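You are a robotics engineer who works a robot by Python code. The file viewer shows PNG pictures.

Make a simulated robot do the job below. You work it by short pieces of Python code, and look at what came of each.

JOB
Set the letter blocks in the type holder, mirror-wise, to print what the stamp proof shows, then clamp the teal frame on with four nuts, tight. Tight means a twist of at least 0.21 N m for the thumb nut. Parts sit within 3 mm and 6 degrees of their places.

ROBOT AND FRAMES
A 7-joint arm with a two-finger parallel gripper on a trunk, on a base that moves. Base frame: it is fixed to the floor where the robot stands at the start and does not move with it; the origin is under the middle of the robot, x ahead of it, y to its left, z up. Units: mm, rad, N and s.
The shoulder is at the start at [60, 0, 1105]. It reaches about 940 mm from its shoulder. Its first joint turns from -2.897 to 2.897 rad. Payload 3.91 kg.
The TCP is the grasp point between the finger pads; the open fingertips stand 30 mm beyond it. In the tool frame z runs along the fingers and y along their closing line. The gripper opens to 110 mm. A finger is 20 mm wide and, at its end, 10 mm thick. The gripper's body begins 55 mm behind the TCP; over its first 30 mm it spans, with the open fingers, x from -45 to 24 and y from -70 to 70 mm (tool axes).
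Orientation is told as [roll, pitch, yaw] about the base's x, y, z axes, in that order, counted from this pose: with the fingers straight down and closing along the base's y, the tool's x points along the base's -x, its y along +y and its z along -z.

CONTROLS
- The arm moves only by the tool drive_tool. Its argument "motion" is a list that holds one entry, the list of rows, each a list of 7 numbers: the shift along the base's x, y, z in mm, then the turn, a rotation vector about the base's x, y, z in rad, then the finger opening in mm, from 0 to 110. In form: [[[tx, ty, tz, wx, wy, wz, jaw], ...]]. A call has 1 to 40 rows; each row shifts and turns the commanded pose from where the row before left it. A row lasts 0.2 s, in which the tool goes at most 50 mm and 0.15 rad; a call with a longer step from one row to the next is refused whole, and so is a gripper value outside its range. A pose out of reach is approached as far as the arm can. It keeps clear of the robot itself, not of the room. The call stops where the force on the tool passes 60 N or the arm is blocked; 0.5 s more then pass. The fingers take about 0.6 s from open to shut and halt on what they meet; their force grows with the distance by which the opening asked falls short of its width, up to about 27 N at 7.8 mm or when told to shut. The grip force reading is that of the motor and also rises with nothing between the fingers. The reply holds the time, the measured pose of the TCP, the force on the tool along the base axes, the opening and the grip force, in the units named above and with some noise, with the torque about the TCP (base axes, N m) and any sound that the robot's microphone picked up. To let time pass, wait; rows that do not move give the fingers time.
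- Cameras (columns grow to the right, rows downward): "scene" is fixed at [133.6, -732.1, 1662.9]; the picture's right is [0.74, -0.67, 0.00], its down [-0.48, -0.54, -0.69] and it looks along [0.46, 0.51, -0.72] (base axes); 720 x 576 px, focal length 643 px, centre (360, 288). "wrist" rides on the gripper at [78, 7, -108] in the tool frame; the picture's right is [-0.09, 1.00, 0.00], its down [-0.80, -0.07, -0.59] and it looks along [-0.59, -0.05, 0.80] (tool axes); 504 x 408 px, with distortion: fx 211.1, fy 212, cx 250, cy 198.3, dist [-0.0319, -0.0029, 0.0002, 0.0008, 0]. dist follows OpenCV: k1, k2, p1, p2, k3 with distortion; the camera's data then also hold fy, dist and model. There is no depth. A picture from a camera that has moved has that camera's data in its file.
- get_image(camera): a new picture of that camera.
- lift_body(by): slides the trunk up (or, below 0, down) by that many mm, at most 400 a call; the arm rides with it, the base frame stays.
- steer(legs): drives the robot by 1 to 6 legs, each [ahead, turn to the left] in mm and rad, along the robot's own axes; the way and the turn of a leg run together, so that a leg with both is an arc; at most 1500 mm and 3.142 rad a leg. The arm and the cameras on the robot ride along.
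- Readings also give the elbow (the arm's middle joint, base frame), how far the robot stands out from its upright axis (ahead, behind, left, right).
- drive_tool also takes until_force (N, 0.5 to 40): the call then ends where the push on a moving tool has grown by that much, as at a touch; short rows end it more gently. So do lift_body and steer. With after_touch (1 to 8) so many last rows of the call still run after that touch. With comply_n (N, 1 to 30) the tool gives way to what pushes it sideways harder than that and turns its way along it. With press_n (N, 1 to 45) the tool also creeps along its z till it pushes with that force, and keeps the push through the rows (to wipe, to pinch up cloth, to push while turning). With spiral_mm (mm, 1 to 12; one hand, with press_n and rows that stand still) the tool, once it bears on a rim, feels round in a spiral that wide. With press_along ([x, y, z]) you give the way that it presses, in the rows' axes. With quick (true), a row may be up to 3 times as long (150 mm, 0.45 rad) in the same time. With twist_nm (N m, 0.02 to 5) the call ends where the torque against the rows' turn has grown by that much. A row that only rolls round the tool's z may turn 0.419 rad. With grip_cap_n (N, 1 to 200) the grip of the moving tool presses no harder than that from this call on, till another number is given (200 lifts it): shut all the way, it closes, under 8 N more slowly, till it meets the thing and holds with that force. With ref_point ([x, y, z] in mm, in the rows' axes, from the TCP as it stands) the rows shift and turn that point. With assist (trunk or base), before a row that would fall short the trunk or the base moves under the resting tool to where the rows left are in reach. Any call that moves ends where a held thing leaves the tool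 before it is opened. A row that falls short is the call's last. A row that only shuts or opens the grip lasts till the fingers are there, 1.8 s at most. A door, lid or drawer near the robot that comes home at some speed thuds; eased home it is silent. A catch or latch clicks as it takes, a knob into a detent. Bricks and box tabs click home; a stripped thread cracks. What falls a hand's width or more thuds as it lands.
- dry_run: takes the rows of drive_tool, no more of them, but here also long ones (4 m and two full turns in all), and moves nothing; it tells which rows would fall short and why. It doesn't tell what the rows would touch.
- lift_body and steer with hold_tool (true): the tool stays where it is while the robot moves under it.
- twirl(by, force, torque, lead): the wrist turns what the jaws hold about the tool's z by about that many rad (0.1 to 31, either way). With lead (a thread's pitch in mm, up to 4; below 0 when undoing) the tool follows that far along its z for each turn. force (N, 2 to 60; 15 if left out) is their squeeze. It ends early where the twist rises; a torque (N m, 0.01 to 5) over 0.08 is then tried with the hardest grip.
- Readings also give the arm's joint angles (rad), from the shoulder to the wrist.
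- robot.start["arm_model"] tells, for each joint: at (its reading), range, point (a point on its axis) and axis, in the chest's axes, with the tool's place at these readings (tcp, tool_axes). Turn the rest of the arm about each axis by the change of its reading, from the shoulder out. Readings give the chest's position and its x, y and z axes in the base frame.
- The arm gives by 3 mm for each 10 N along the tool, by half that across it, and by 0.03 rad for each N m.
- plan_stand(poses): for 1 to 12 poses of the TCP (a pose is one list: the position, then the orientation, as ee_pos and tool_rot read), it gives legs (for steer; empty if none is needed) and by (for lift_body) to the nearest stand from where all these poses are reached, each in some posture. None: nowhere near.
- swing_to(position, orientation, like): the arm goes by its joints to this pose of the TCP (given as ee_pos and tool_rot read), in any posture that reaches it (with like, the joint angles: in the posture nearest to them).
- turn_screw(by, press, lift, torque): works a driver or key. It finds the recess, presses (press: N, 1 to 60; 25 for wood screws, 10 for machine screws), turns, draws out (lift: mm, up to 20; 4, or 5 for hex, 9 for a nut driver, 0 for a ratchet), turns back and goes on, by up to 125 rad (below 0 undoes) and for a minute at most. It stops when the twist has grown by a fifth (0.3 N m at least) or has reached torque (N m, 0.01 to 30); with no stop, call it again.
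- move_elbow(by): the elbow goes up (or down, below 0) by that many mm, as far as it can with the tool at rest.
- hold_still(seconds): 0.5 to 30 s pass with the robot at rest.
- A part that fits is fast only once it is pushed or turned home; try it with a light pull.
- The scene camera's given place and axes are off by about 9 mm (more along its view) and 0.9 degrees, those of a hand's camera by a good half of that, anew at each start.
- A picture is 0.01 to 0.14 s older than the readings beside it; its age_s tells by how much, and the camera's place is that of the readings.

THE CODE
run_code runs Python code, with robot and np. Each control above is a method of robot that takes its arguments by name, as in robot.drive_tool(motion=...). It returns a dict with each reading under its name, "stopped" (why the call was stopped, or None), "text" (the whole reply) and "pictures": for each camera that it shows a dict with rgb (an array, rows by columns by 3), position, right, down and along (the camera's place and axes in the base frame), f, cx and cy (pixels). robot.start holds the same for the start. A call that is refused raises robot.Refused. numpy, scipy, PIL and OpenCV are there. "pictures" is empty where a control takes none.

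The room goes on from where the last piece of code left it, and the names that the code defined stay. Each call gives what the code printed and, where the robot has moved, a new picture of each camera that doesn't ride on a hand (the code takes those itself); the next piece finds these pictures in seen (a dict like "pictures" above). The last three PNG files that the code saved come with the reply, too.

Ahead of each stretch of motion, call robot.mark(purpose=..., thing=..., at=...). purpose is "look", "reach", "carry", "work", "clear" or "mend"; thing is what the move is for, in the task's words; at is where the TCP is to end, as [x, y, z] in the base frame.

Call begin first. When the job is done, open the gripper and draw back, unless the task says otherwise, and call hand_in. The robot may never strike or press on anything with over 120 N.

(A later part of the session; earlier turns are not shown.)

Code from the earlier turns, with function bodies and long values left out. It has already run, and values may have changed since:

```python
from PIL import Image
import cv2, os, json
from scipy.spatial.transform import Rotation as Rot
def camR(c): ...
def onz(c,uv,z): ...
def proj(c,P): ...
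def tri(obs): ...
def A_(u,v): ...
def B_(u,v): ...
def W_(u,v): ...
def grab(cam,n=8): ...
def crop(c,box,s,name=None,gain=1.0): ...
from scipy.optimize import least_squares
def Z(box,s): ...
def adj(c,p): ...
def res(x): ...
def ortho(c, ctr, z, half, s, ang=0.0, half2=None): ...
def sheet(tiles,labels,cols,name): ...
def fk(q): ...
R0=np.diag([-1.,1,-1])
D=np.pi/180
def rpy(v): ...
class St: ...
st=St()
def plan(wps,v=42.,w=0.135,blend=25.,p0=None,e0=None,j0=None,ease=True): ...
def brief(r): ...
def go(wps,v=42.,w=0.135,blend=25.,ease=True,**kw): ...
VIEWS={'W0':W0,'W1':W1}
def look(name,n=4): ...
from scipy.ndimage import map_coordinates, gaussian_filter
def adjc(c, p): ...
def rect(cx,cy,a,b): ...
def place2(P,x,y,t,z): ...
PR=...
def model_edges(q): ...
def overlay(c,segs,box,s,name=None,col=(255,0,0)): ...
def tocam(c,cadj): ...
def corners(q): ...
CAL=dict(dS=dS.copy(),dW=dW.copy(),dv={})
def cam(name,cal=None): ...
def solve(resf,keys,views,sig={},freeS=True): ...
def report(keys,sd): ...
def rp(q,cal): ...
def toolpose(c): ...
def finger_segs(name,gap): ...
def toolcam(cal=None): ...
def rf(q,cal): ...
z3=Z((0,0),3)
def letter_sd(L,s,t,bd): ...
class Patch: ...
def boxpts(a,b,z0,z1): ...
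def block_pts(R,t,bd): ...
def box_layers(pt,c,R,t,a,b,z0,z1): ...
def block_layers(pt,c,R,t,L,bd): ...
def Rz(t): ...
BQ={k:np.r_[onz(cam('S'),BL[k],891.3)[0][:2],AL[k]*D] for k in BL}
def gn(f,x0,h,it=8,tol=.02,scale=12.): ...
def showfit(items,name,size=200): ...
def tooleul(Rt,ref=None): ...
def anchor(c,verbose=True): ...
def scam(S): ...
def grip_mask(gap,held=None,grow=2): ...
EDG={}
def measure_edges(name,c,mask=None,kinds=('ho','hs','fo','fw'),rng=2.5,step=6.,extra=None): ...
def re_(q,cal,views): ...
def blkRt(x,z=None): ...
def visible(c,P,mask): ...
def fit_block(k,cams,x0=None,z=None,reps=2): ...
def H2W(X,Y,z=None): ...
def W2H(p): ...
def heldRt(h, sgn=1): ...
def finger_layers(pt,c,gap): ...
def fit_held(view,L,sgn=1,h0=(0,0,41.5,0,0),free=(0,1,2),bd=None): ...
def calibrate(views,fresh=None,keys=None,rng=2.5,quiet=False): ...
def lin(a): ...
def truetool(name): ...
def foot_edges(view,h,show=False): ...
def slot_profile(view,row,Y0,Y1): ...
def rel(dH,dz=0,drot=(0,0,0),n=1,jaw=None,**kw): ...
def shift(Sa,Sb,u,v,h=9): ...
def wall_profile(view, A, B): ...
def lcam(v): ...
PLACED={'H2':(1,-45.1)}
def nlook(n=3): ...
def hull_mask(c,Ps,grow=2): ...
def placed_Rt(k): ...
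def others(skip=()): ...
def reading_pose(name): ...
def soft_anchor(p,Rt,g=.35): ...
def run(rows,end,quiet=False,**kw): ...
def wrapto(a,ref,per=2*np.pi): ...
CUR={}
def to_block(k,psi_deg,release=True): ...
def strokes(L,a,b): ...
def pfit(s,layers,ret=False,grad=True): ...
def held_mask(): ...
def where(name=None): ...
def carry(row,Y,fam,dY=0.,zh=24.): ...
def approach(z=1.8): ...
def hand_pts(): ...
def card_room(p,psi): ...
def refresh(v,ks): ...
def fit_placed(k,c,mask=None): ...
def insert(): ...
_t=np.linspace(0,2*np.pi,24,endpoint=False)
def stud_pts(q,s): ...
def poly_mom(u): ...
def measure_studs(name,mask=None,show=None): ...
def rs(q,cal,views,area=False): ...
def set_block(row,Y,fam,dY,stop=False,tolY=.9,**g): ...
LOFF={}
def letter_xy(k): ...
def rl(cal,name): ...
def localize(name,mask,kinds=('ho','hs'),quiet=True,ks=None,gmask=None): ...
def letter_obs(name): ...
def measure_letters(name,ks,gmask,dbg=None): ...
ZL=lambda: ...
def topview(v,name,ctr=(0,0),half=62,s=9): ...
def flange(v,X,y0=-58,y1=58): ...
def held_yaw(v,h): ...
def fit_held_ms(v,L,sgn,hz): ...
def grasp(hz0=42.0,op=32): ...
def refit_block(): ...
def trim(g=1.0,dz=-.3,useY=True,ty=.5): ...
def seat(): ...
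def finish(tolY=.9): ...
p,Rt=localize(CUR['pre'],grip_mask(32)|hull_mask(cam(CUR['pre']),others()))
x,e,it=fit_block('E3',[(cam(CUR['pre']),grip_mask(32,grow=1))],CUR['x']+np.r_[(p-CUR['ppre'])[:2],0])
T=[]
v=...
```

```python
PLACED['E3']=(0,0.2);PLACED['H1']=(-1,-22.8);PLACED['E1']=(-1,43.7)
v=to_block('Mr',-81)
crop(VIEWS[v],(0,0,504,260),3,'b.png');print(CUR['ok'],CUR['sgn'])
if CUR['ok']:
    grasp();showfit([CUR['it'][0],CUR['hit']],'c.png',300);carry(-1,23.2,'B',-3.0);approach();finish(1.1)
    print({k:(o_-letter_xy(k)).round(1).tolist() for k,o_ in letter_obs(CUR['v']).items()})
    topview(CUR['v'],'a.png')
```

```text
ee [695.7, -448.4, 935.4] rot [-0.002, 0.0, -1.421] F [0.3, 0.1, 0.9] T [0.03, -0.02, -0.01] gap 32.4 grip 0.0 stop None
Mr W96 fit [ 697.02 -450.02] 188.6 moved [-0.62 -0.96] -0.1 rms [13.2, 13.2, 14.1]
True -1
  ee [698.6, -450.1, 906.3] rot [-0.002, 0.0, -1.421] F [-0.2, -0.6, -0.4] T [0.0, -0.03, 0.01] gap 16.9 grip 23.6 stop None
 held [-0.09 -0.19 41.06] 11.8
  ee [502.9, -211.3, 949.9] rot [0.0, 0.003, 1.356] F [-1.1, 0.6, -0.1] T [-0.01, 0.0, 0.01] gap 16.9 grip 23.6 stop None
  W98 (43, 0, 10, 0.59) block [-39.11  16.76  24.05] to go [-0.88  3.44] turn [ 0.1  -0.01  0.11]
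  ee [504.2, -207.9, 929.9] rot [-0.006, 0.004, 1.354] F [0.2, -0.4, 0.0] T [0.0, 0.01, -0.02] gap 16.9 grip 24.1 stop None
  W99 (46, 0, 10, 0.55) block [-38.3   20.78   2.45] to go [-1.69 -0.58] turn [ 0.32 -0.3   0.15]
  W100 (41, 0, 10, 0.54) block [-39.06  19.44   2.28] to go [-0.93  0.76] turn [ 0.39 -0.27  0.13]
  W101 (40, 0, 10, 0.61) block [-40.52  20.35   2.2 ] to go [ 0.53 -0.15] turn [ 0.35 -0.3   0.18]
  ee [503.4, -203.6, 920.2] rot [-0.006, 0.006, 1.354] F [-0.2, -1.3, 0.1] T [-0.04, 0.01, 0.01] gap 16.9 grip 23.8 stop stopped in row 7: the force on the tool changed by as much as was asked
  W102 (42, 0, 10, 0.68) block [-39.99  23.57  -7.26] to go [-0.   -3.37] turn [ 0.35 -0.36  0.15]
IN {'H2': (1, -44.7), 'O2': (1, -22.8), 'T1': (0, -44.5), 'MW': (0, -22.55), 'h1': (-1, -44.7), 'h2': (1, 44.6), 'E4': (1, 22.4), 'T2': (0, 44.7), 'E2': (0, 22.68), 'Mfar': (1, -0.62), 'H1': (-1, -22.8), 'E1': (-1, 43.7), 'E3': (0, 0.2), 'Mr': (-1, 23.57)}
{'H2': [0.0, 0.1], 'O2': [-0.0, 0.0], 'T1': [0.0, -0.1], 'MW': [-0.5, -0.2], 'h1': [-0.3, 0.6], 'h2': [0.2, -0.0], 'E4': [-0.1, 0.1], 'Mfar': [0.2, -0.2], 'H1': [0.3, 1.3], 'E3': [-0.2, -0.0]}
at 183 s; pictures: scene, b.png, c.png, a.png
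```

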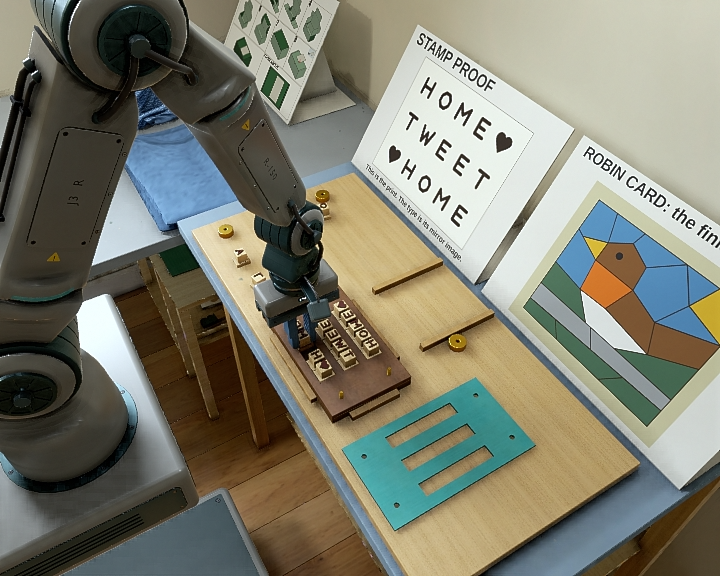

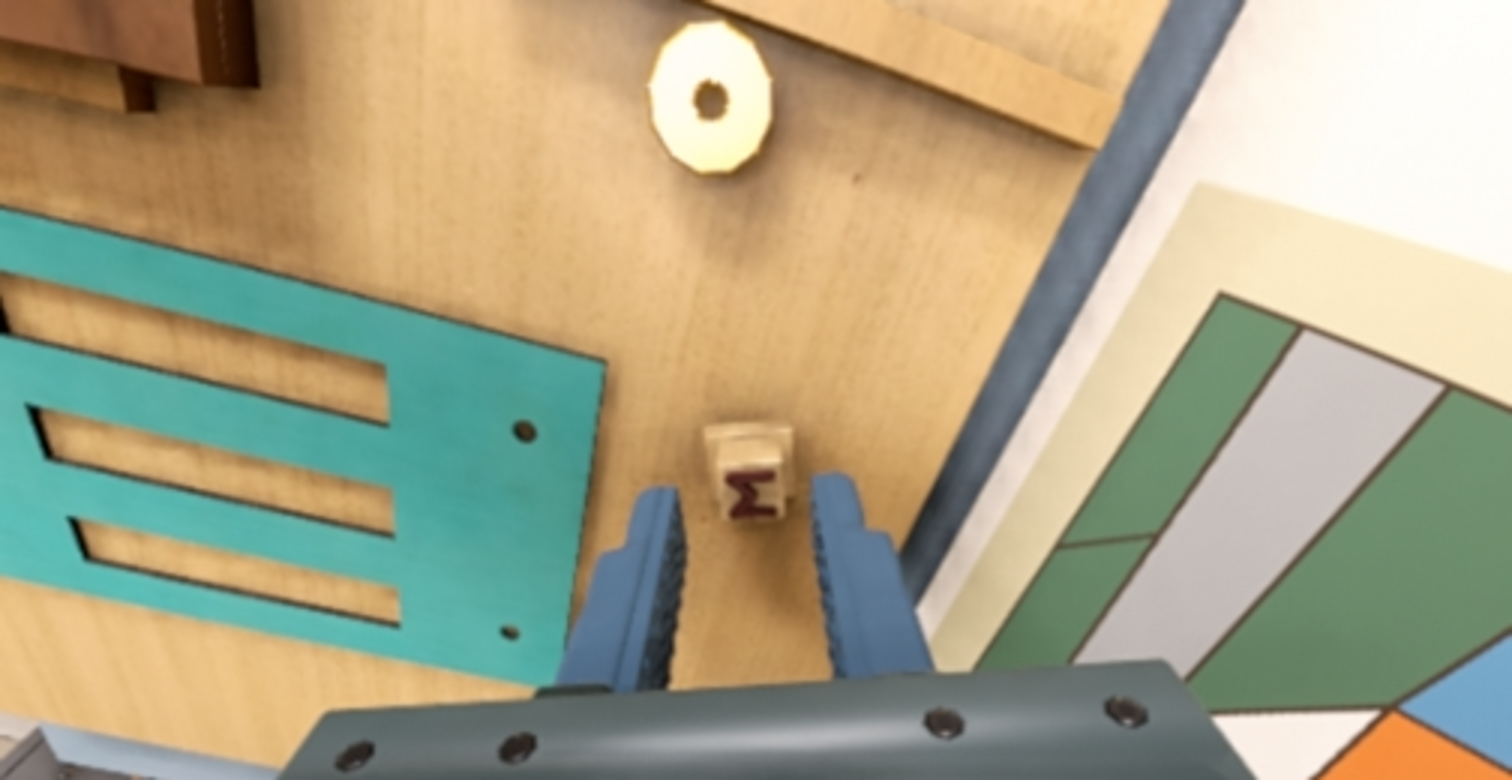

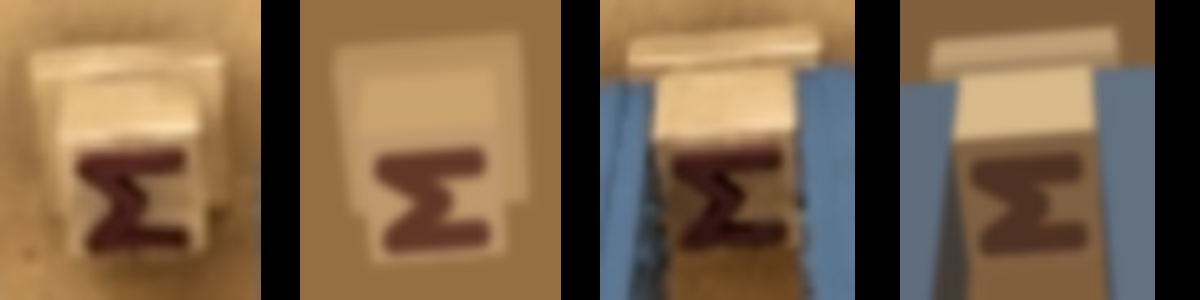

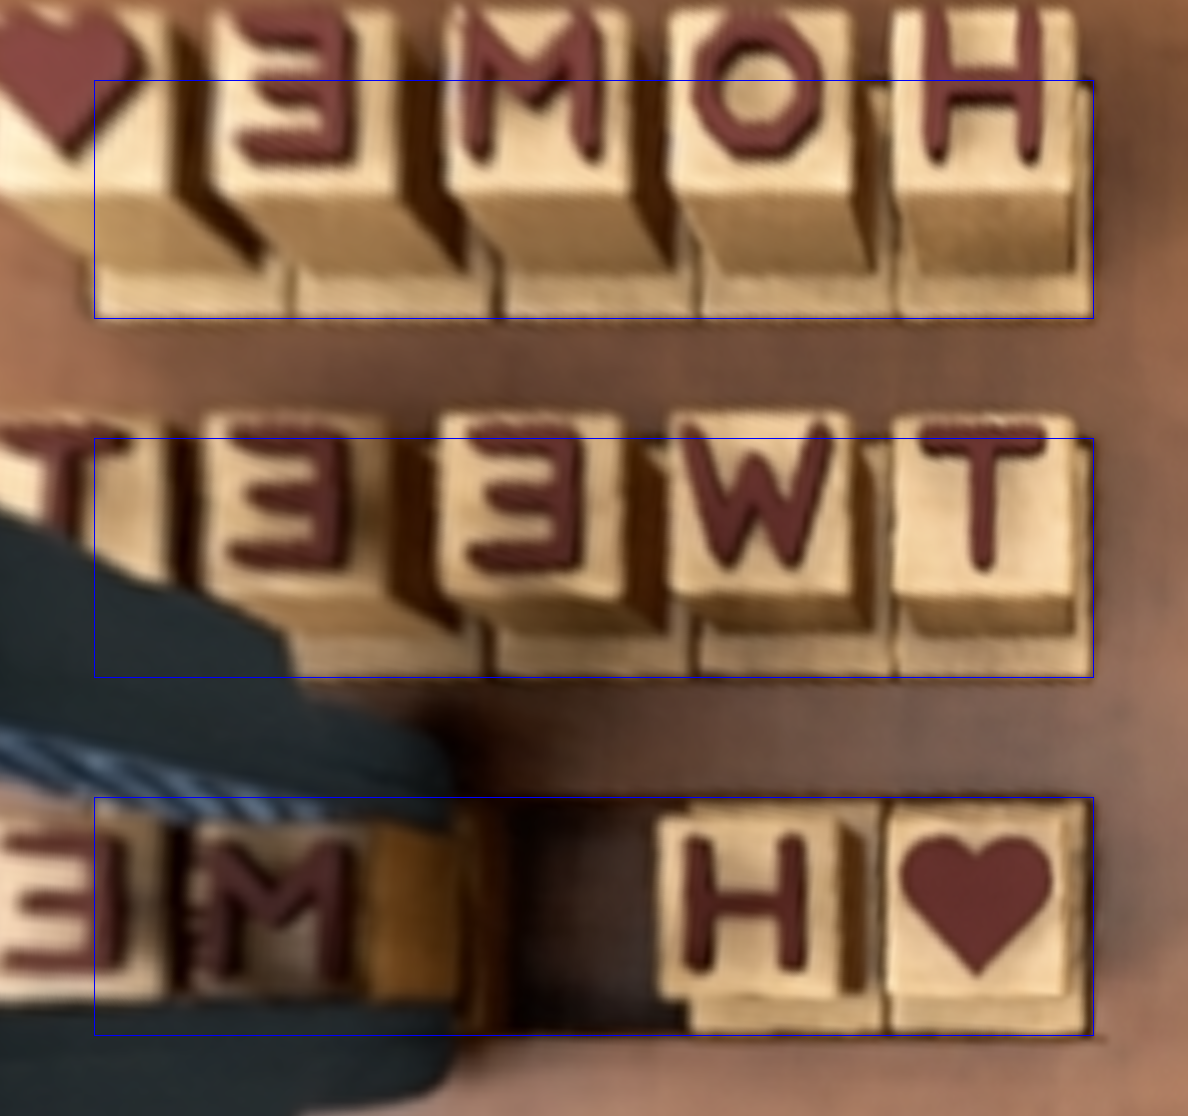

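```python
PLACED.update(H1=(-1,-21.5),h1=(-1,-43.9),E1=(-1,44.7),Mr=(-1,23.2));LOFF['h1']=np.array([LOFF['h1'][0]-.2,LOFF['h1'][1]+.6]);LOFF['MW']=LOFF['MW']+[-.3,-.1]
print(card_room(np.r_[BQ['O1'][:2],907],158*D))
v=to_block('O1',158)
crop(VIEWS[v],(0,0,504,260),3,'b.png');print(CUR['ok'],CUR['sgn'])
if CUR['ok']:
    grasp();showfit([CUR['it'][0],CUR['hit']],'c.png',300);carry(-1,0.7,'B',0.);approach();finish(.7)
    print({k:(o_-letter_xy(k)).round(1).tolist() for k,o_ in letter_obs(CUR['v']).items()})
    topview(CUR['v'],'a.png')
```

```text
99.4
  ee [735.8, 15.2, 934.2] rot [-0.001, 0.001, 2.761] F [-0.8, 0.4, 0.4] T [-0.01, -0.02, 0.01] gap 31.8 grip 0.1 stop None
O1 W103 fit [736.17  15.41] 71.0 moved [0.25 1.87] 3.0 rms [18.0, 18.0, 18.7]
True -1
  ee [736.2, 15.1, 907.2] rot [0.0, 0.0, 2.775] F [-0.7, 0.8, -0.3] T [-0.01, 0.01, -0.02] gap 16.8 grip 23.9 stop None
 held [-1.13 -0.06 41.3 ] 16.2
  ee [497.6, -229.3, 952.7] rot [-0.001, 0.003, 1.356] F [0.1, -0.1, 0.2] T [-0.02, 0.02, 0.02] gap 16.8 grip 24.3 stop None
  W105 (39, 2, 10, 0.7) block [-39.28  -1.78  25.52] to go [-0.71  2.48] turn [-0.02 -0.14  0.08]
  ee [499.2, -227.4, 928.8] rot [-0.001, 0.003, 1.356] F [-0.4, -0.1, 0.7] T [-0.02, 0.01, 0.02] gap 16.8 grip 24.1 stop None
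  W106 (40, 1, 8, 0.66) block [-38.93   1.86   1.28] to go [-1.06 -1.16] turn [-0.05 -0.07 -0.04]
  W107 (39, 1, 8, 0.65) block [-39.54   1.04   1.28] to go [-0.45 -0.34] turn [-0.   -0.09 -0.04]
  ee [498.6, -228.5, 918.2] rot [-0.001, 0.003, 1.356] F [0.0, -0.7, 0.5] T [0.03, 0.0, -0.01] gap 16.8 grip 24.1 stop stopped in row 6: the force on the tool changed by as much as was asked; 
  W108 (41, 1, 7, 0.56) block [-39.86   0.3   -8.44] to go [-0.13  0.4 ] turn [ 0.03 -0.14 -0.01]
IN {'H2': (1, -44.7), 'O2': (1, -22.8), 'T1': (0, -44.5), 'MW': (0, -22.55), 'h1': (-1, -43.9), 'h2': (1, 44.6), 'E4': (1, 22.4), 'T2': (0, 44.7), 'E2': (0, 22.68), 'Mfar': (1, -0.62), 'H1': (-1, -21.5), 'E1': (-1, 44.7), 'E3': (0, 0.2), 'Mr': (-1, 23.2), 'O1': (-1, 0.3)}
{'H2': [0.1, -0.1], 'O2': [0.1, -0.2], 'T1': [0.0, -0.3], 'MW': [-0.4, -0.4], 'h1': [-0.2, -0.3], 'E4': [-0.0, -0.1], 'Mfar': [0.3, -0.3]}
at 195 s; pictures: scene, b.png, c.png, a.png
```

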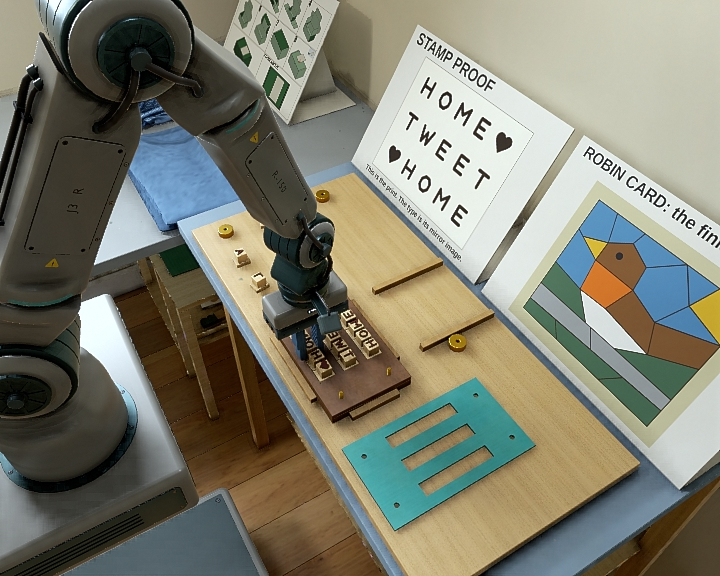

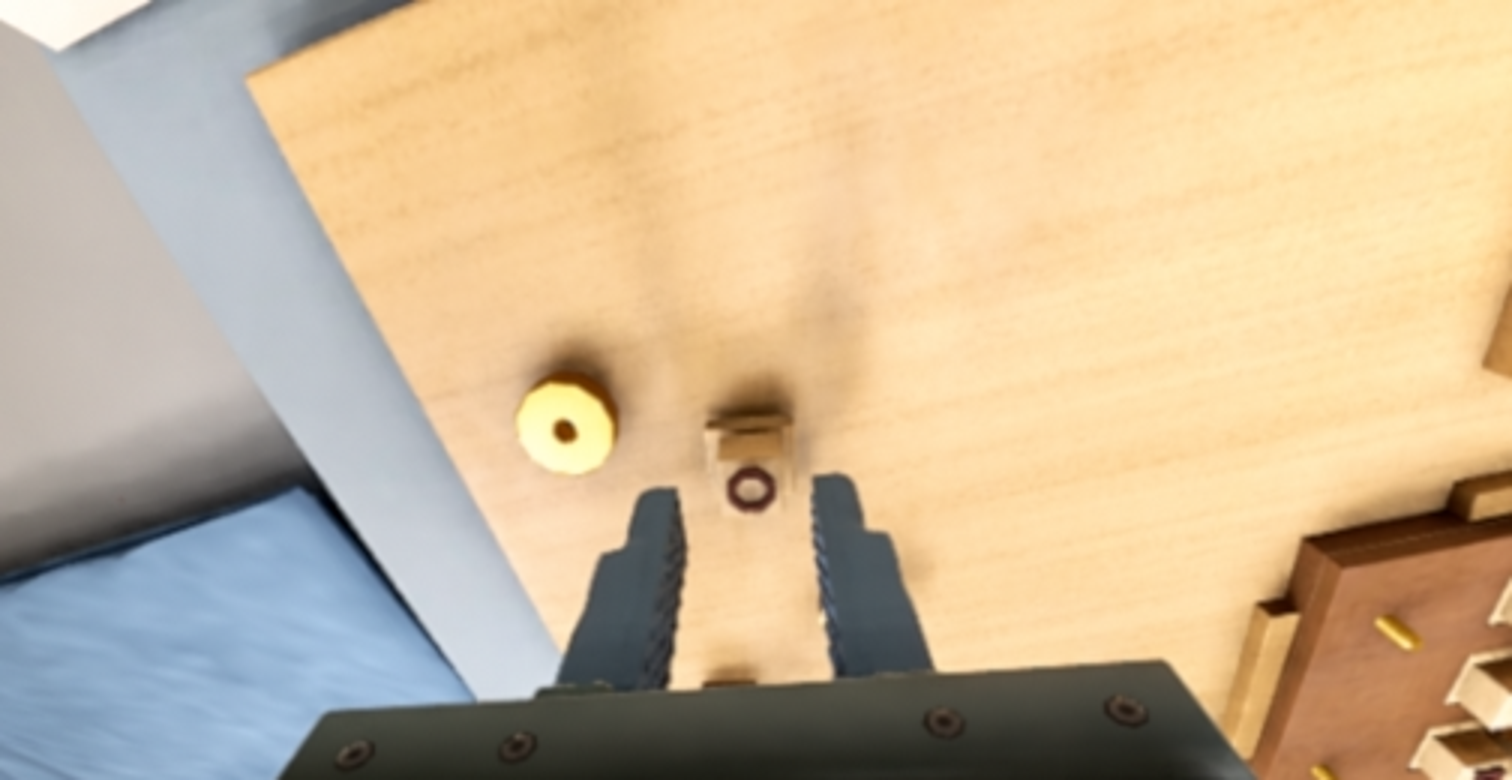

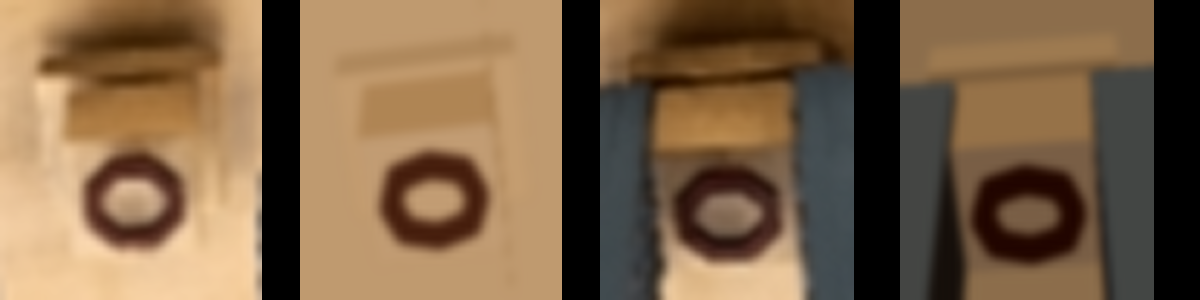

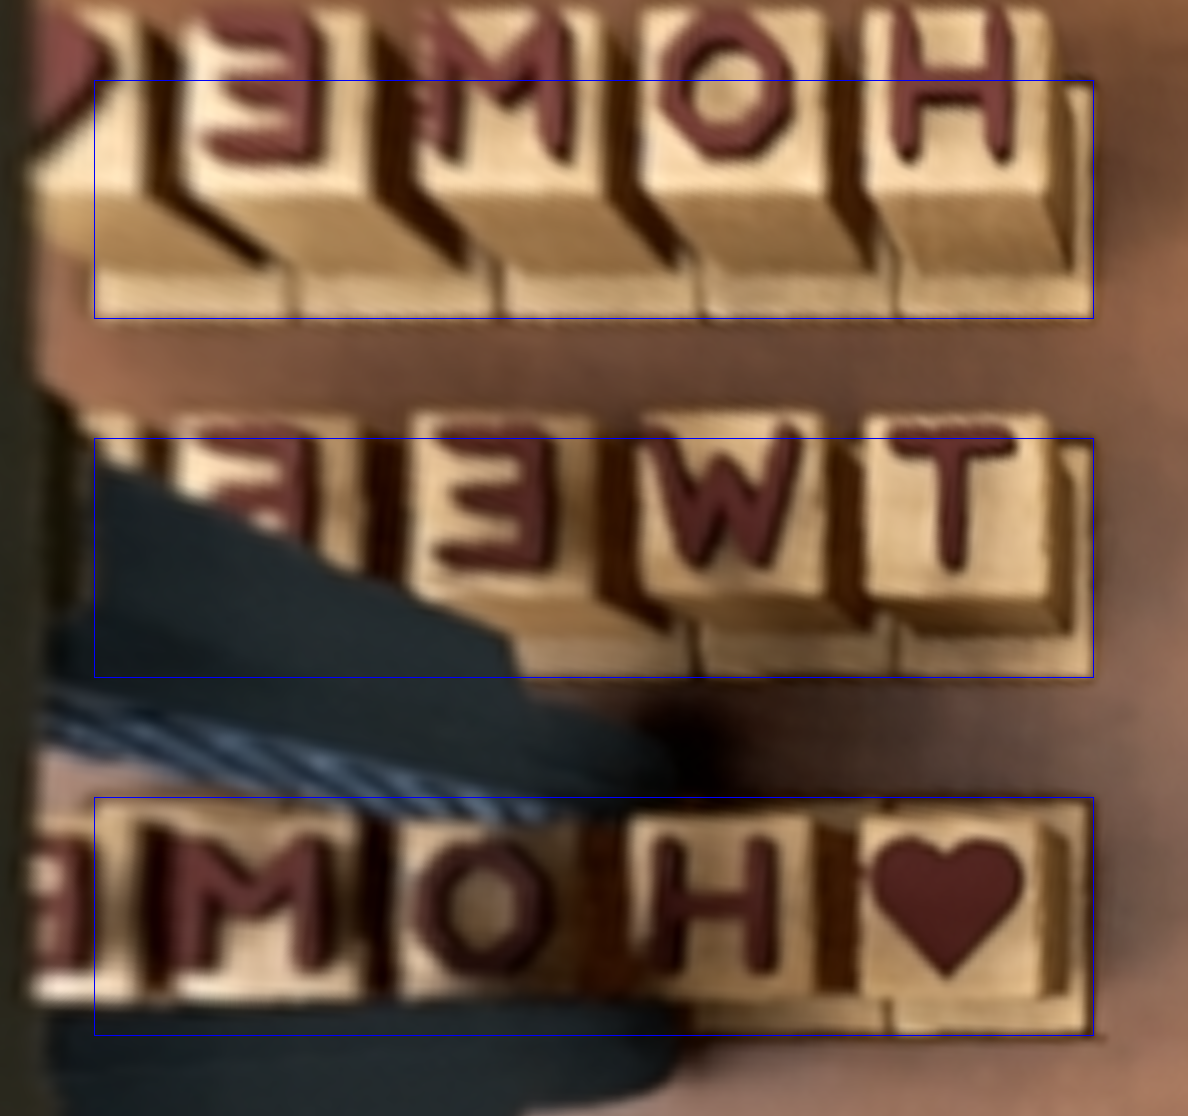

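```python
def teal_contours(c,pose,z,s=5,half=(75,125)):
    """frame top view in its own axes (up = frame X), and the teal mask"""
    t=ortho(c,pose[:2],z,half[0],s,pose[2],half[1]);return t
def frame_shapes(v,mask=None,z=None,pose=None,s=6):
    c=cam(v);z=PR['fz'] if z is None else z;pose=(PR['fx'],PR['fy'],PR['ft']) if pose is None else pose
    t=ortho(c,pose[:2],z,75,s,pose[2],125);L=lin(t);sc_=L[...,1]-.75*L[...,0]
    vis=np.ones(c['rgb'].shape,np.float32)*255;vis[[0,1,-1,-2]]=0;vis[:,[0,1,-1,-2]]=0
    if mask is not None: vis[mask]=0
    ok=ortho({**c,'rgb':vis},pose[:2],z,75,s,pose[2],125)[...,0]>250
    out={}
    def cross(P0,dirs,rng=3.):
        r=np.arange(-rng,rng,.05);res=[]
        for p,d in zip(P0,dirs):
            Q=p+r[:,None]*d;U=((125-Q[:,1])*s-.5).astype(np.float32)[None];V=((75-Q[:,0])*s-.5).astype(np.float32)[None]
            if not ok[np.clip(V.astype(int),0,ok.shape[0]-1),np.clip(U.astype(int),0,ok.shape[1]-1)].all(): res.append(np.nan);continue
            pf=cv2.remap(sc_,U,V,cv2.INTER_LINEAR)[0];hi=pf[:10].mean();lo=max(pf[-10:].mean(),-1e9)
            if hi<15 or hi-lo<15: res.append(np.nan);continue
            k=np.argmax(pf<(hi+lo)/2);res.append(r[k])
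        return np.array(res)
    for sx in(-1,1):
        for sy in(-1,1):
            ctr=np.array([sx*39.9,sy*94.8]);R_=3.6
            for it in range(3):
                d=np.c_[np.cos(_t),np.sin(_t)];e=cross(ctr+d*R_,-d,2.6);g=~np.isnan(e)
                if g.sum()<20: break
                x=np.linalg.lstsq(np.c_[d[g],np.ones(g.sum())],R_-e[g],rcond=None)[0];ctr=ctr+x[:2];R_=x[2]
            else: out['hole%+d%+d'%(sx,sy)]=np.r_[ctr,2*R_].round(2)
    for i in(-1,0,1):
        ys=np.arange(-45,46,5.);xs=np.arange(-6,6.1,2)
        a_=np.nanmedian(cross(np.c_[ys*0+i*40-10,ys],np.tile([1.,0],(len(ys),1))))+i*40-10;b_=i*40+10-np.nanmedian(cross(np.c_[ys*0+i*40+10,ys],np.tile([-1.,0],(len(ys),1))))
        c1=np.nanmedian(cross(np.c_[xs+i*40,xs*0-55],np.tile([0,1.],(len(xs),1))))-55;c2=55-np.nanmedian(cross(np.c_[xs+i*40,xs*0+55],np.tile([0,-1.],(len(xs),1))))
        out['win%+d'%i]=np.array([a_,b_,c1,c2]).round(2)
    return out,t
import warnings;warnings.filterwarnings('ignore')
PR['wl']=110.
for v in['W42','W48','W96','W88']:
    if v!='W88':
        reading_pose(v);m0=CAL['dv'][v].copy()
        for rng in(6,3,1.5):
            measure_edges(v,cam(v),grip_mask(32),kinds=('fo','fw'),rng=rng)
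            def f(x):
                cal=dict(CAL);cal['dv']={**CAL['dv'],v:x}
                return np.r_[re_(PR,cal,[v]),(x-m0)/np.r_[[1.]*3,[.002]*3]]
            o=least_squares(lambda y:f(y-1),CAL['dv'][v]+1,x_scale=[1,1,1,.005,.005,.005],diff_step=1e-5);CAL['dv'][v]=o.x-1
        print(v,len(EDG[v]),np.sqrt(np.mean(o.fun**2)),truetool(v)[0]-VIEWS[v]['r']['ee_pos'])
    out,t=frame_shapes(v,grip_mask(32));print(v,out)
for v in['W2','S']: print(v,frame_shapes(v,grip_mask(50) if v!='S' else None)[0])
# thickness from a window's end wall in W96
c=cam('W96');zs_=np.arange(-3,8,.1)
for i in(-1,0):
    P=np.array([place2(np.c_[np.linspace(-6,6,13)+i*40,np.full(13,55.)],PR['fx'],PR['fy'],PR['ft'],PR['fz']-z) for z in zs_]);u=proj(c,P.reshape(-1,3)).astype(np.float32).reshape(*P.shape[:2],2)
    pf=cv2.remap(lin(c['rgb'])[...,1],u[...,0],u[...,1],cv2.INTER_CUBIC).mean(1);g=np.gradient(gaussian_filter(pf,2));print('wall',zs_[np.argmin(g)].round(1),zs_[np.argmax(g)].round(1))
crop(VIEWS['W48'],(310,40,460,90),10,'a.png');crop(VIEWS['W35'],(110,85,260,135),10,'b.png')
```

```text
W42 84 0.41935295859856914 [1.74 0.62 0.  ]
W42 {'hole-1-1': array([-39.59, -95.31,   7.32]), 'hole+1-1': array([ 40.36, -95.21,   7.33]), 'win-1': array([-49.3 , -29.65, -55.9 ,    nan]), 'win+0': array([ -9.43,  10.2 , -55.95,    nan]), 'win+1': array([ 30.5 ,  50.05, -55.9 ,    nan])}
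W48 43 0.5042114977789232 [ 0.73 -1.01 -0.03]
W48 {'hole-1-1': array([-40.85, -94.9 ,   7.28]), 'hole+1-1': array([ 40.03, -94.8 ,   7.35]), 'win-1': array([nan, nan, nan, nan]), 'win+0': array([nan, nan, nan, nan]), 'win+1': array([ 28.1 ,    nan, -54.85,    nan])}
W96 186 0.5453210761900292 [0.77 1.49 0.35]
W96 {'hole-1-1': array([-40.82, -94.  ,   7.33]), 'hole+1-1': array([ 39.51, -93.83,   7.38]), 'win-1': array([-50.65, -30.8 , -54.45,  56.2 ]), 'win+0': array([-10.6 ,   9.25, -54.3 ,  56.3 ]), 'win+1': array([ 29.5 ,  49.2 , -54.35,    nan])}
W88 {'win-1': array([-50.65, -30.75, -55.45,    nan]), 'win+0': array([-10.7 ,   9.15, -55.45,  55.55]), 'win+1': array([ 29.2,  49.1, -55.4,  55.5])}
W2 {'hole-1+1': array([-40.98,  95.29,   7.25]), 'hole+1+1': array([39.18, 95.21,  7.35]), 'win-1': array([-50.9 , -30.8 , -55.35,  55.8 ]), 'win+0': array([-10.85,   9.2 , -55.35,  55.7 ]), 'win+1': array([ 29.2,  49.2, -55.4,  55.7])}
S {'hole-1-1': array([-39.4 , -95.19,   7.49]), 'hole-1+1': array([-39.48,  93.95,   7.38]), 'hole+1-1': array([ 40.59, -95.19,   7.56]), 'hole+1+1': array([40.33, 93.92,  7.48]), 'win-1': array([-49.1 , -29.45, -56.05,  54.5 ]), 'win+0': array([ -9.15,  10.45, -56.  ,  54.6 ]), 'win+1': array([ 30.8 ,  50.45, -56.05,  54.65])}
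wall -1.2 3.0
wall -1.3 3.0
at 195 s; pictures: a.png, b.png
```

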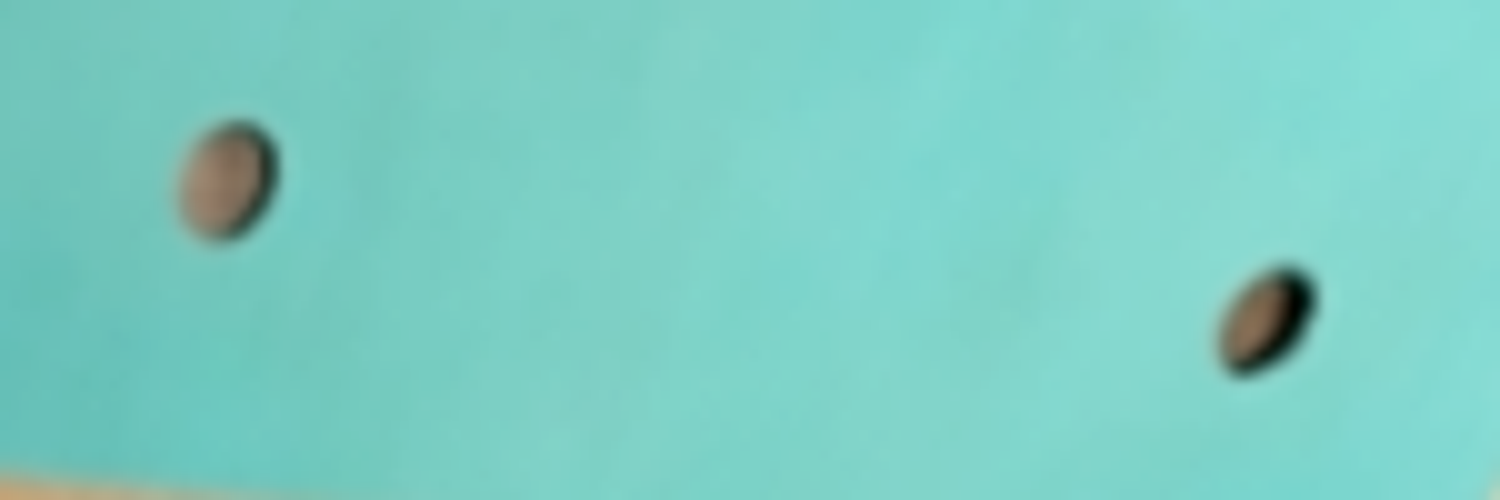

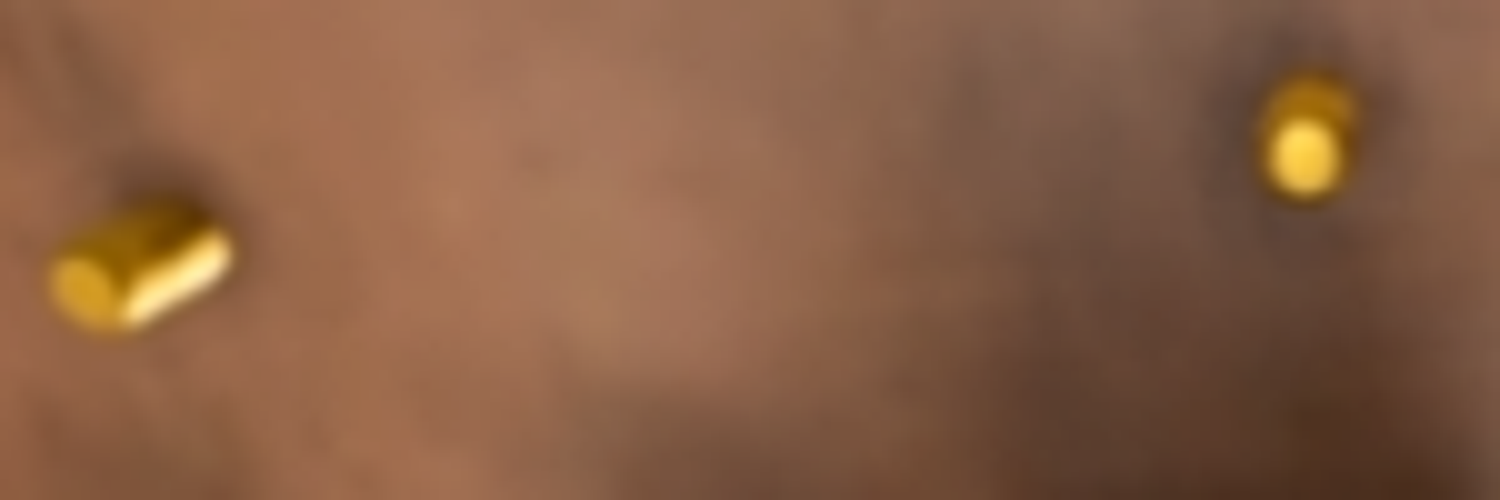

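```python
robot.mark(purpose="clear",thing="letter block O",at=(st.p+[0,0,45]).round(1).tolist())
run([[0,0,0,0,0,0,26]],np.r_[st.p,st.e],quiet=True)
CUR['k']=None
go([((*st.p[:2],966),st.e,28)],v=30)
vT=nlook(6);reading_pose(vT);p,Rt=localize(vT,grip_mask(28)|hull_mask(cam(vT),others()));print(VIEWS[vT]['loc']);soft_anchor(p,Rt)
print({k:(o_-letter_xy(k)).round(1).tolist() for k,o_ in letter_obs(vT).items()})
t=ortho(cam(vT),H2W(0,0),ZL(),62,9,PR['ht'],66);Image.fromarray(np.clip(t,0,255).astype(np.uint8)).save('a.png')
robot.mark(purpose="reach",thing="teal frame",at=[529.7,-463.2,895])
psi=PR['ft']-np.pi/2
go([((PR['fx'],PR['fy'],962),psi,70),((PR['fx'],PR['fy'],915),psi,70)],blend=35)
vF=nlook(4);crop(VIEWS[vF],(0,0,504,260),3,'b.png')
S3,_=grab('scene',8)
```

```text
ee [499.5, -227.4, 967.4] rot [-0.001, 0.003, 1.358] F [-0.4, -0.1, 0.1] T [0.01, 0.0, 0.05] gap 28.2 grip 0.0 stop None
(47, 2, 12, 0.58)
{'H2': [-0.0, -0.2], 'O2': [0.1, -0.2], 'T1': [0.0, -0.4], 'MW': [-0.2, -0.4], 'h1': [-0.1, -0.4], 'h2': [0.1, 0.1], 'E4': [0.1, -0.0], 'Mfar': [0.1, -0.4], 'H1': [0.3, -0.4], 'E1': [0.4, 0.0], 'Mr': [0.9, -0.4], 'O1': [0.3, 0.2]}
  ee [529.4, -461.1, 916.3] rot [-0.001, -0.004, -0.211] F [-0.2, 0.2, 0.4] T [0.01, 0.01, -0.01] gap 70.1 grip 0.2 stop None
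at 201 s; pictures: scene, a.png, b.png
```

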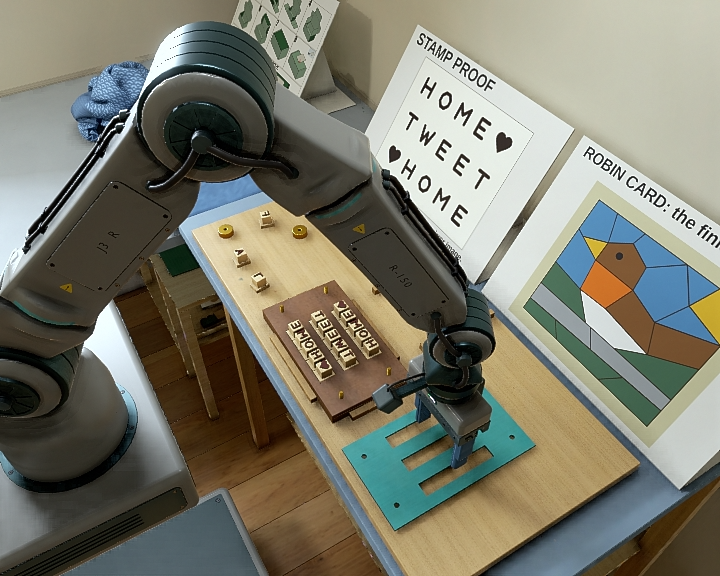

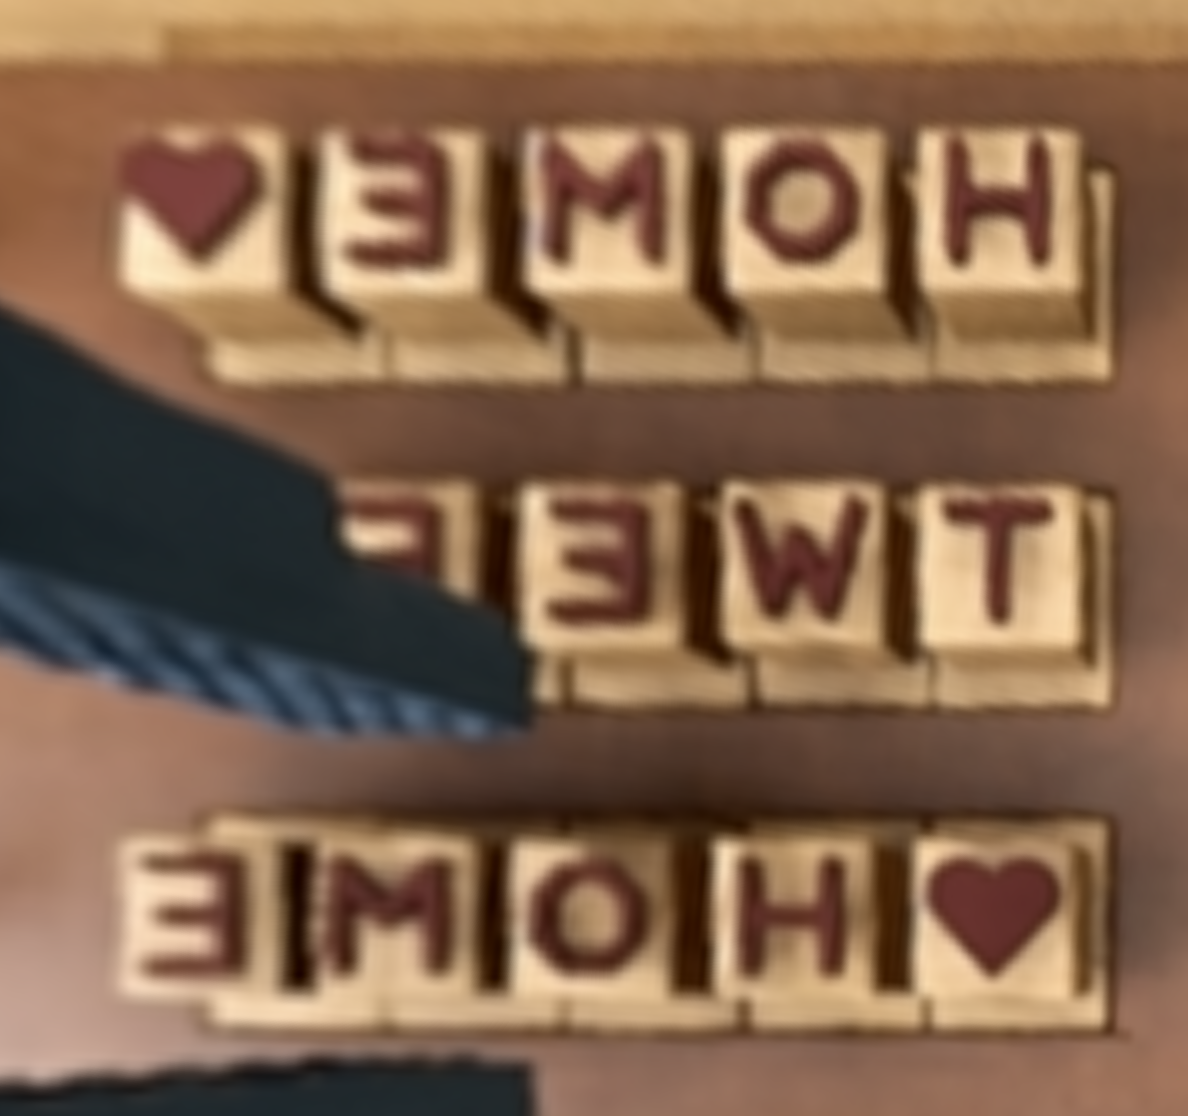

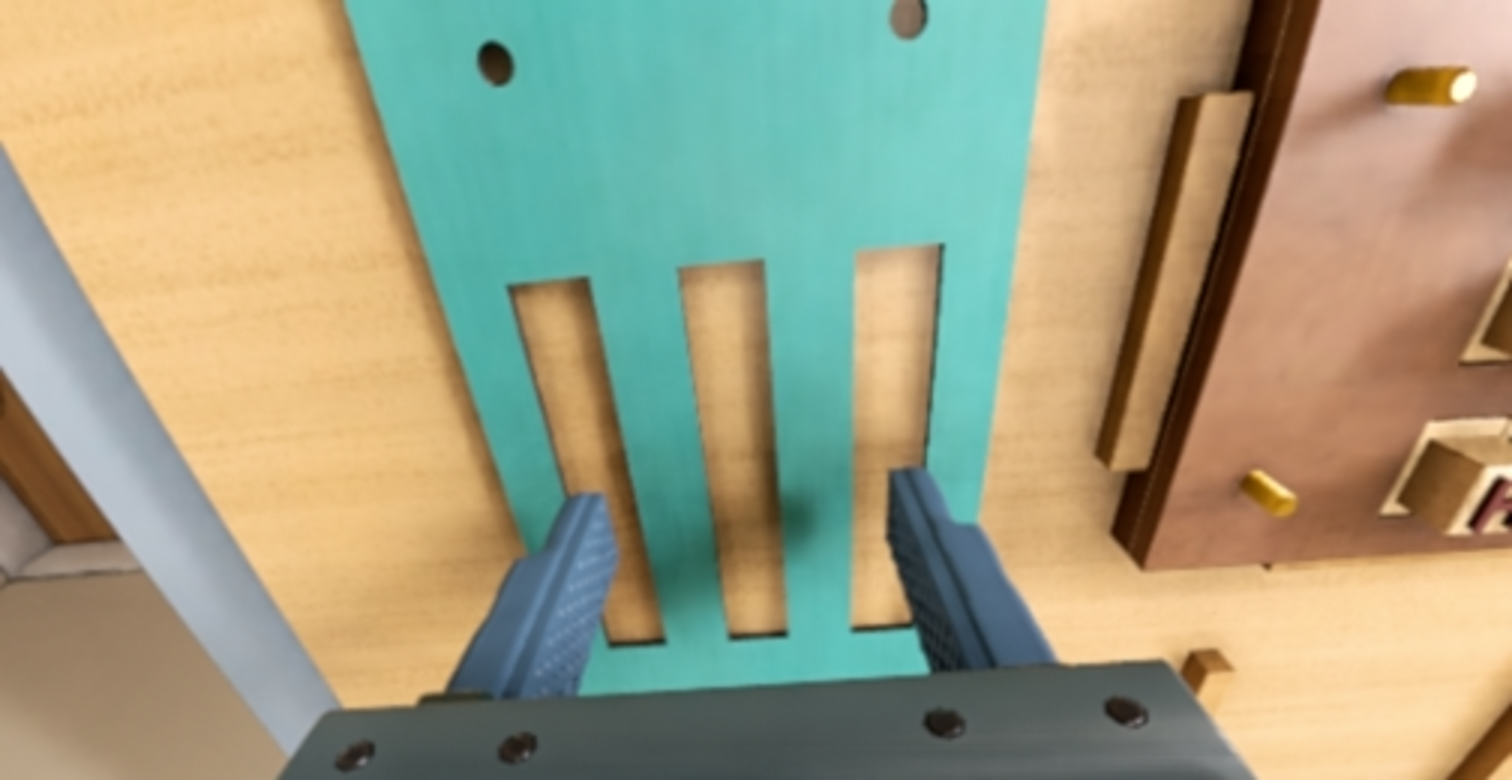

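```python
FD=dict(W=131.6,L=229.4,ww=19.85,wl=110.8,wp=39.9,hx=39.95,hy=94.85,hr=3.66)
def frame_samples(fd):
    """points on the frame's top edges with their normals (pointing off the material), frame axes"""
    P=[];N=[]
    def side(A,B,n,step=4.):
        A=np.array(A,float);B=np.array(B,float);L=np.linalg.norm(B-A);m=int(round((L-5)/step))+1 if L>30 else 6
        m={True:m}[True]
        return [A+(B-A)*t for t in np.linspace(2.5/L,1-2.5/L,m)],n
    def box(cx,a,b,sg,na,nb):
        for s in(-1,1):
            for t in np.linspace(-1,1,nb): P.append((cx+s*a/2,t*(b/2-2.5),0));N.append((sg*s,0,0))
            for t in np.linspace(-1,1,na): P.append((cx+t*(a/2-2.5),s*b/2,0));N.append((0,sg*s,0))
    box(0,fd['W'],fd['L'],1,28,50)
    for i in(-1,0,1): box(i*fd['wp'],fd['ww'],fd['wl'],-1,8,26)
    for sx in(-1,1):
        for sy in(-1,1):
            for a_ in _t[::2]: P.append((sx*fd['hx']+fd['hr']*np.cos(a_),sy*fd['hy']+fd['hr']*np.sin(a_),0));N.append((-np.cos(a_),-np.sin(a_),0))
    return np.array(P),np.array(N)
def frame_measure(c,R,t,mask,rng):
    L=lin(c['rgb']);sc_=np.maximum(L[...,1]-1.15*L[...,0],0).astype(np.float32);H_,W_2=sc_.shape
    P,N=frame_samples(FD);Pw=P@R.T+t;Nw=N@R.T;Tw=np.cross(N,[0,0,1])@R.T
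    q=(Pw-c['position'])@camR(c).T;ok=(q[:,2]>20)&(np.hypot(q[:,0],q[:,1])<1.7*q[:,2]);out=[]
    U=proj(c,Pw);UT=proj(c,Pw+.3*Tw)-U;UN=proj(c,Pw+.3*Nw)-U;s=np.arange(-rng-2.5,rng+2.51,.1)
    for i in np.nonzero(ok)[0]:
        u=U[i]
        if not(3<u[0]<W_2-4 and 3<u[1]<H_-4): continue
        if mask is not None and mask[int(u[1])-3:int(u[1])+4,int(u[0])-3:int(u[0])+4].any(): continue
        tg=UT[i]/np.linalg.norm(UT[i]);n=np.array([-tg[1],tg[0]]);n*=np.sign(n@UN[i])
        G_=u+s[:,None,None]*n+np.array([-.7,0,.7])[None,:,None]*tg
        if G_.min()<0: continue
        pf=cv2.remap(sc_,G_[...,0].astype(np.float32),G_[...,1].astype(np.float32),cv2.INTER_LINEAR).mean(1);hi=pf[:8].mean()
        if hi<8 or pf.min()>.3*hi: continue
        k=np.argmax(pf<hi/2)
        if abs(s[k])>rng: continue
        o_=s[k-1]+.1*(pf[k-1]-hi/2)/(pf[k-1]-pf[k]);out.append((i,*(u+o_*n),*n))
    return np.array(out)
def frame_res(c,R,t,m,fd=None,bias=0.):
    P,_=frame_samples(fd or FD);r=(((proj(c,P[m[:,0].astype(int)]@R.T+t)-m[:,1:3])*m[:,3:5]).sum(1)+bias)/.25
    return np.sign(r)*np.sqrt(2*np.log1p(r*r/2))
def frame_in_tool(v,x0,sig=(3,3,3,.01,.01,.05),rngs=(6,3,1.5),mask=None,dims=False):
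    """x=(tx,ty,tz,rx,ry,rz): frame X along tool y, frame z = -tool z"""
    c=toolcam();c['rgb']=VIEWS[v]['rgb'];mask=grip_mask(VIEWS[v]['r']['finger_gap']) if mask is None else mask;x=np.array(x0,float)
    for rng in rngs:
        m=frame_measure(c,*fRt(x),mask,rng)
        o=least_squares(lambda y:np.r_[frame_res(c,*fRt(y-1),m,bias=FB),(y-1-x0)/np.array(sig)],x+1,diff_step=1e-6,x_scale=[1,1,1,.01,.01,.01]);x=o.x-1
    return x,len(m),float(np.sqrt(np.mean(o.fun**2))),m
def fRt(x):
    X=np.array([0,1.,0]);Zb=np.array([0,0,-1.]);R=np.c_[X,np.cross(Zb,X),Zb]
    return Rot.from_rotvec(x[3:6]).as_matrix()@R,np.array(x[:3])
FB=0.
xF,n,e,m=frame_in_tool(vF,[0,0,47.,0,0,0]);print(xF[:3],xF[3:]/D,n,e)
c=toolcam();c['rgb']=VIEWS[vF]['rgb'];ks=['W','ww','wl','wp','hx','hy','hr']
o=least_squares(lambda y:np.r_[frame_res(c,*fRt(y[:6]-1),m,{**FD,**dict(zip(ks,y[6:]))}),(y[3:5]-1)/.005,(y[9]-39.9)/.02],np.r_[xF+1,[FD[k] for k in ks]],diff_step=1e-6,x_scale='jac')
print(o.x[:3]-1,(o.x[3:6]-1)/D,dict(zip(ks,o.x[6:].round(2))),np.sqrt(np.mean(o.fun**2)))
FD.update(zip(ks,o.x[6:]));xF=o.x[:6]-1
```

```text
[ 0.67 -1.26 45.91] [-0.08 -0.35 -0.12] 236 1.2246697962307285
[ 0.37 -1.41 46.04] [-0.1   0.25  0.02] {'W': np.float64(131.08), 'ww': np.float64(20.65), 'wl': np.float64(111.65), 'wp': np.float64(39.9), 'hx': np.float64(39.95), 'hy': np.float64(94.88), 'hr': np.float64(3.73)} 0.5083063835865775
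at 201 s; pictures: none, as the robot has not moved
```

```python
Rt=rpy(st.e).as_matrix()@R0;d=Rt@np.r_[xF[:2],0]
steps=[(d[0]*.6,d[1]*.6,-4),(d[0]*.4,d[1]*.4,-5),(0,0,-4.5),(0,0,-3),(0,0,-2),(0,0,-1.5),(0,0,-1.3),(0,0,-1.2)]
rows=[[*map(float,s),0,0,0,70] for s in steps]
r=run(rows,np.r_[st.p+np.array(rows)[:,:3].sum(0),st.e],until_force=4)
v=nlook(4);x,n,e,m=frame_in_tool(v,[0,0,27,0,0,0]);print(x[:3],x[3:]/D,n,e)
crop(VIEWS[v],(100,60,400,240),5,'a.png')
```

```text
ee [529.8, -462.5, 899.1] rot [-0.001, -0.004, -0.211] F [0.4, -0.1, 0.5] T [0.06, 0.01, -0.02] gap 70.1 grip 0.0 stop stopped in row 8: the force on the tool changed by as much as was asked
[-0.54  0.56 28.68] [-0.09  0.35  0.07] 197 0.5984814301867347
at 203 s; pictures: scene, a.png
```

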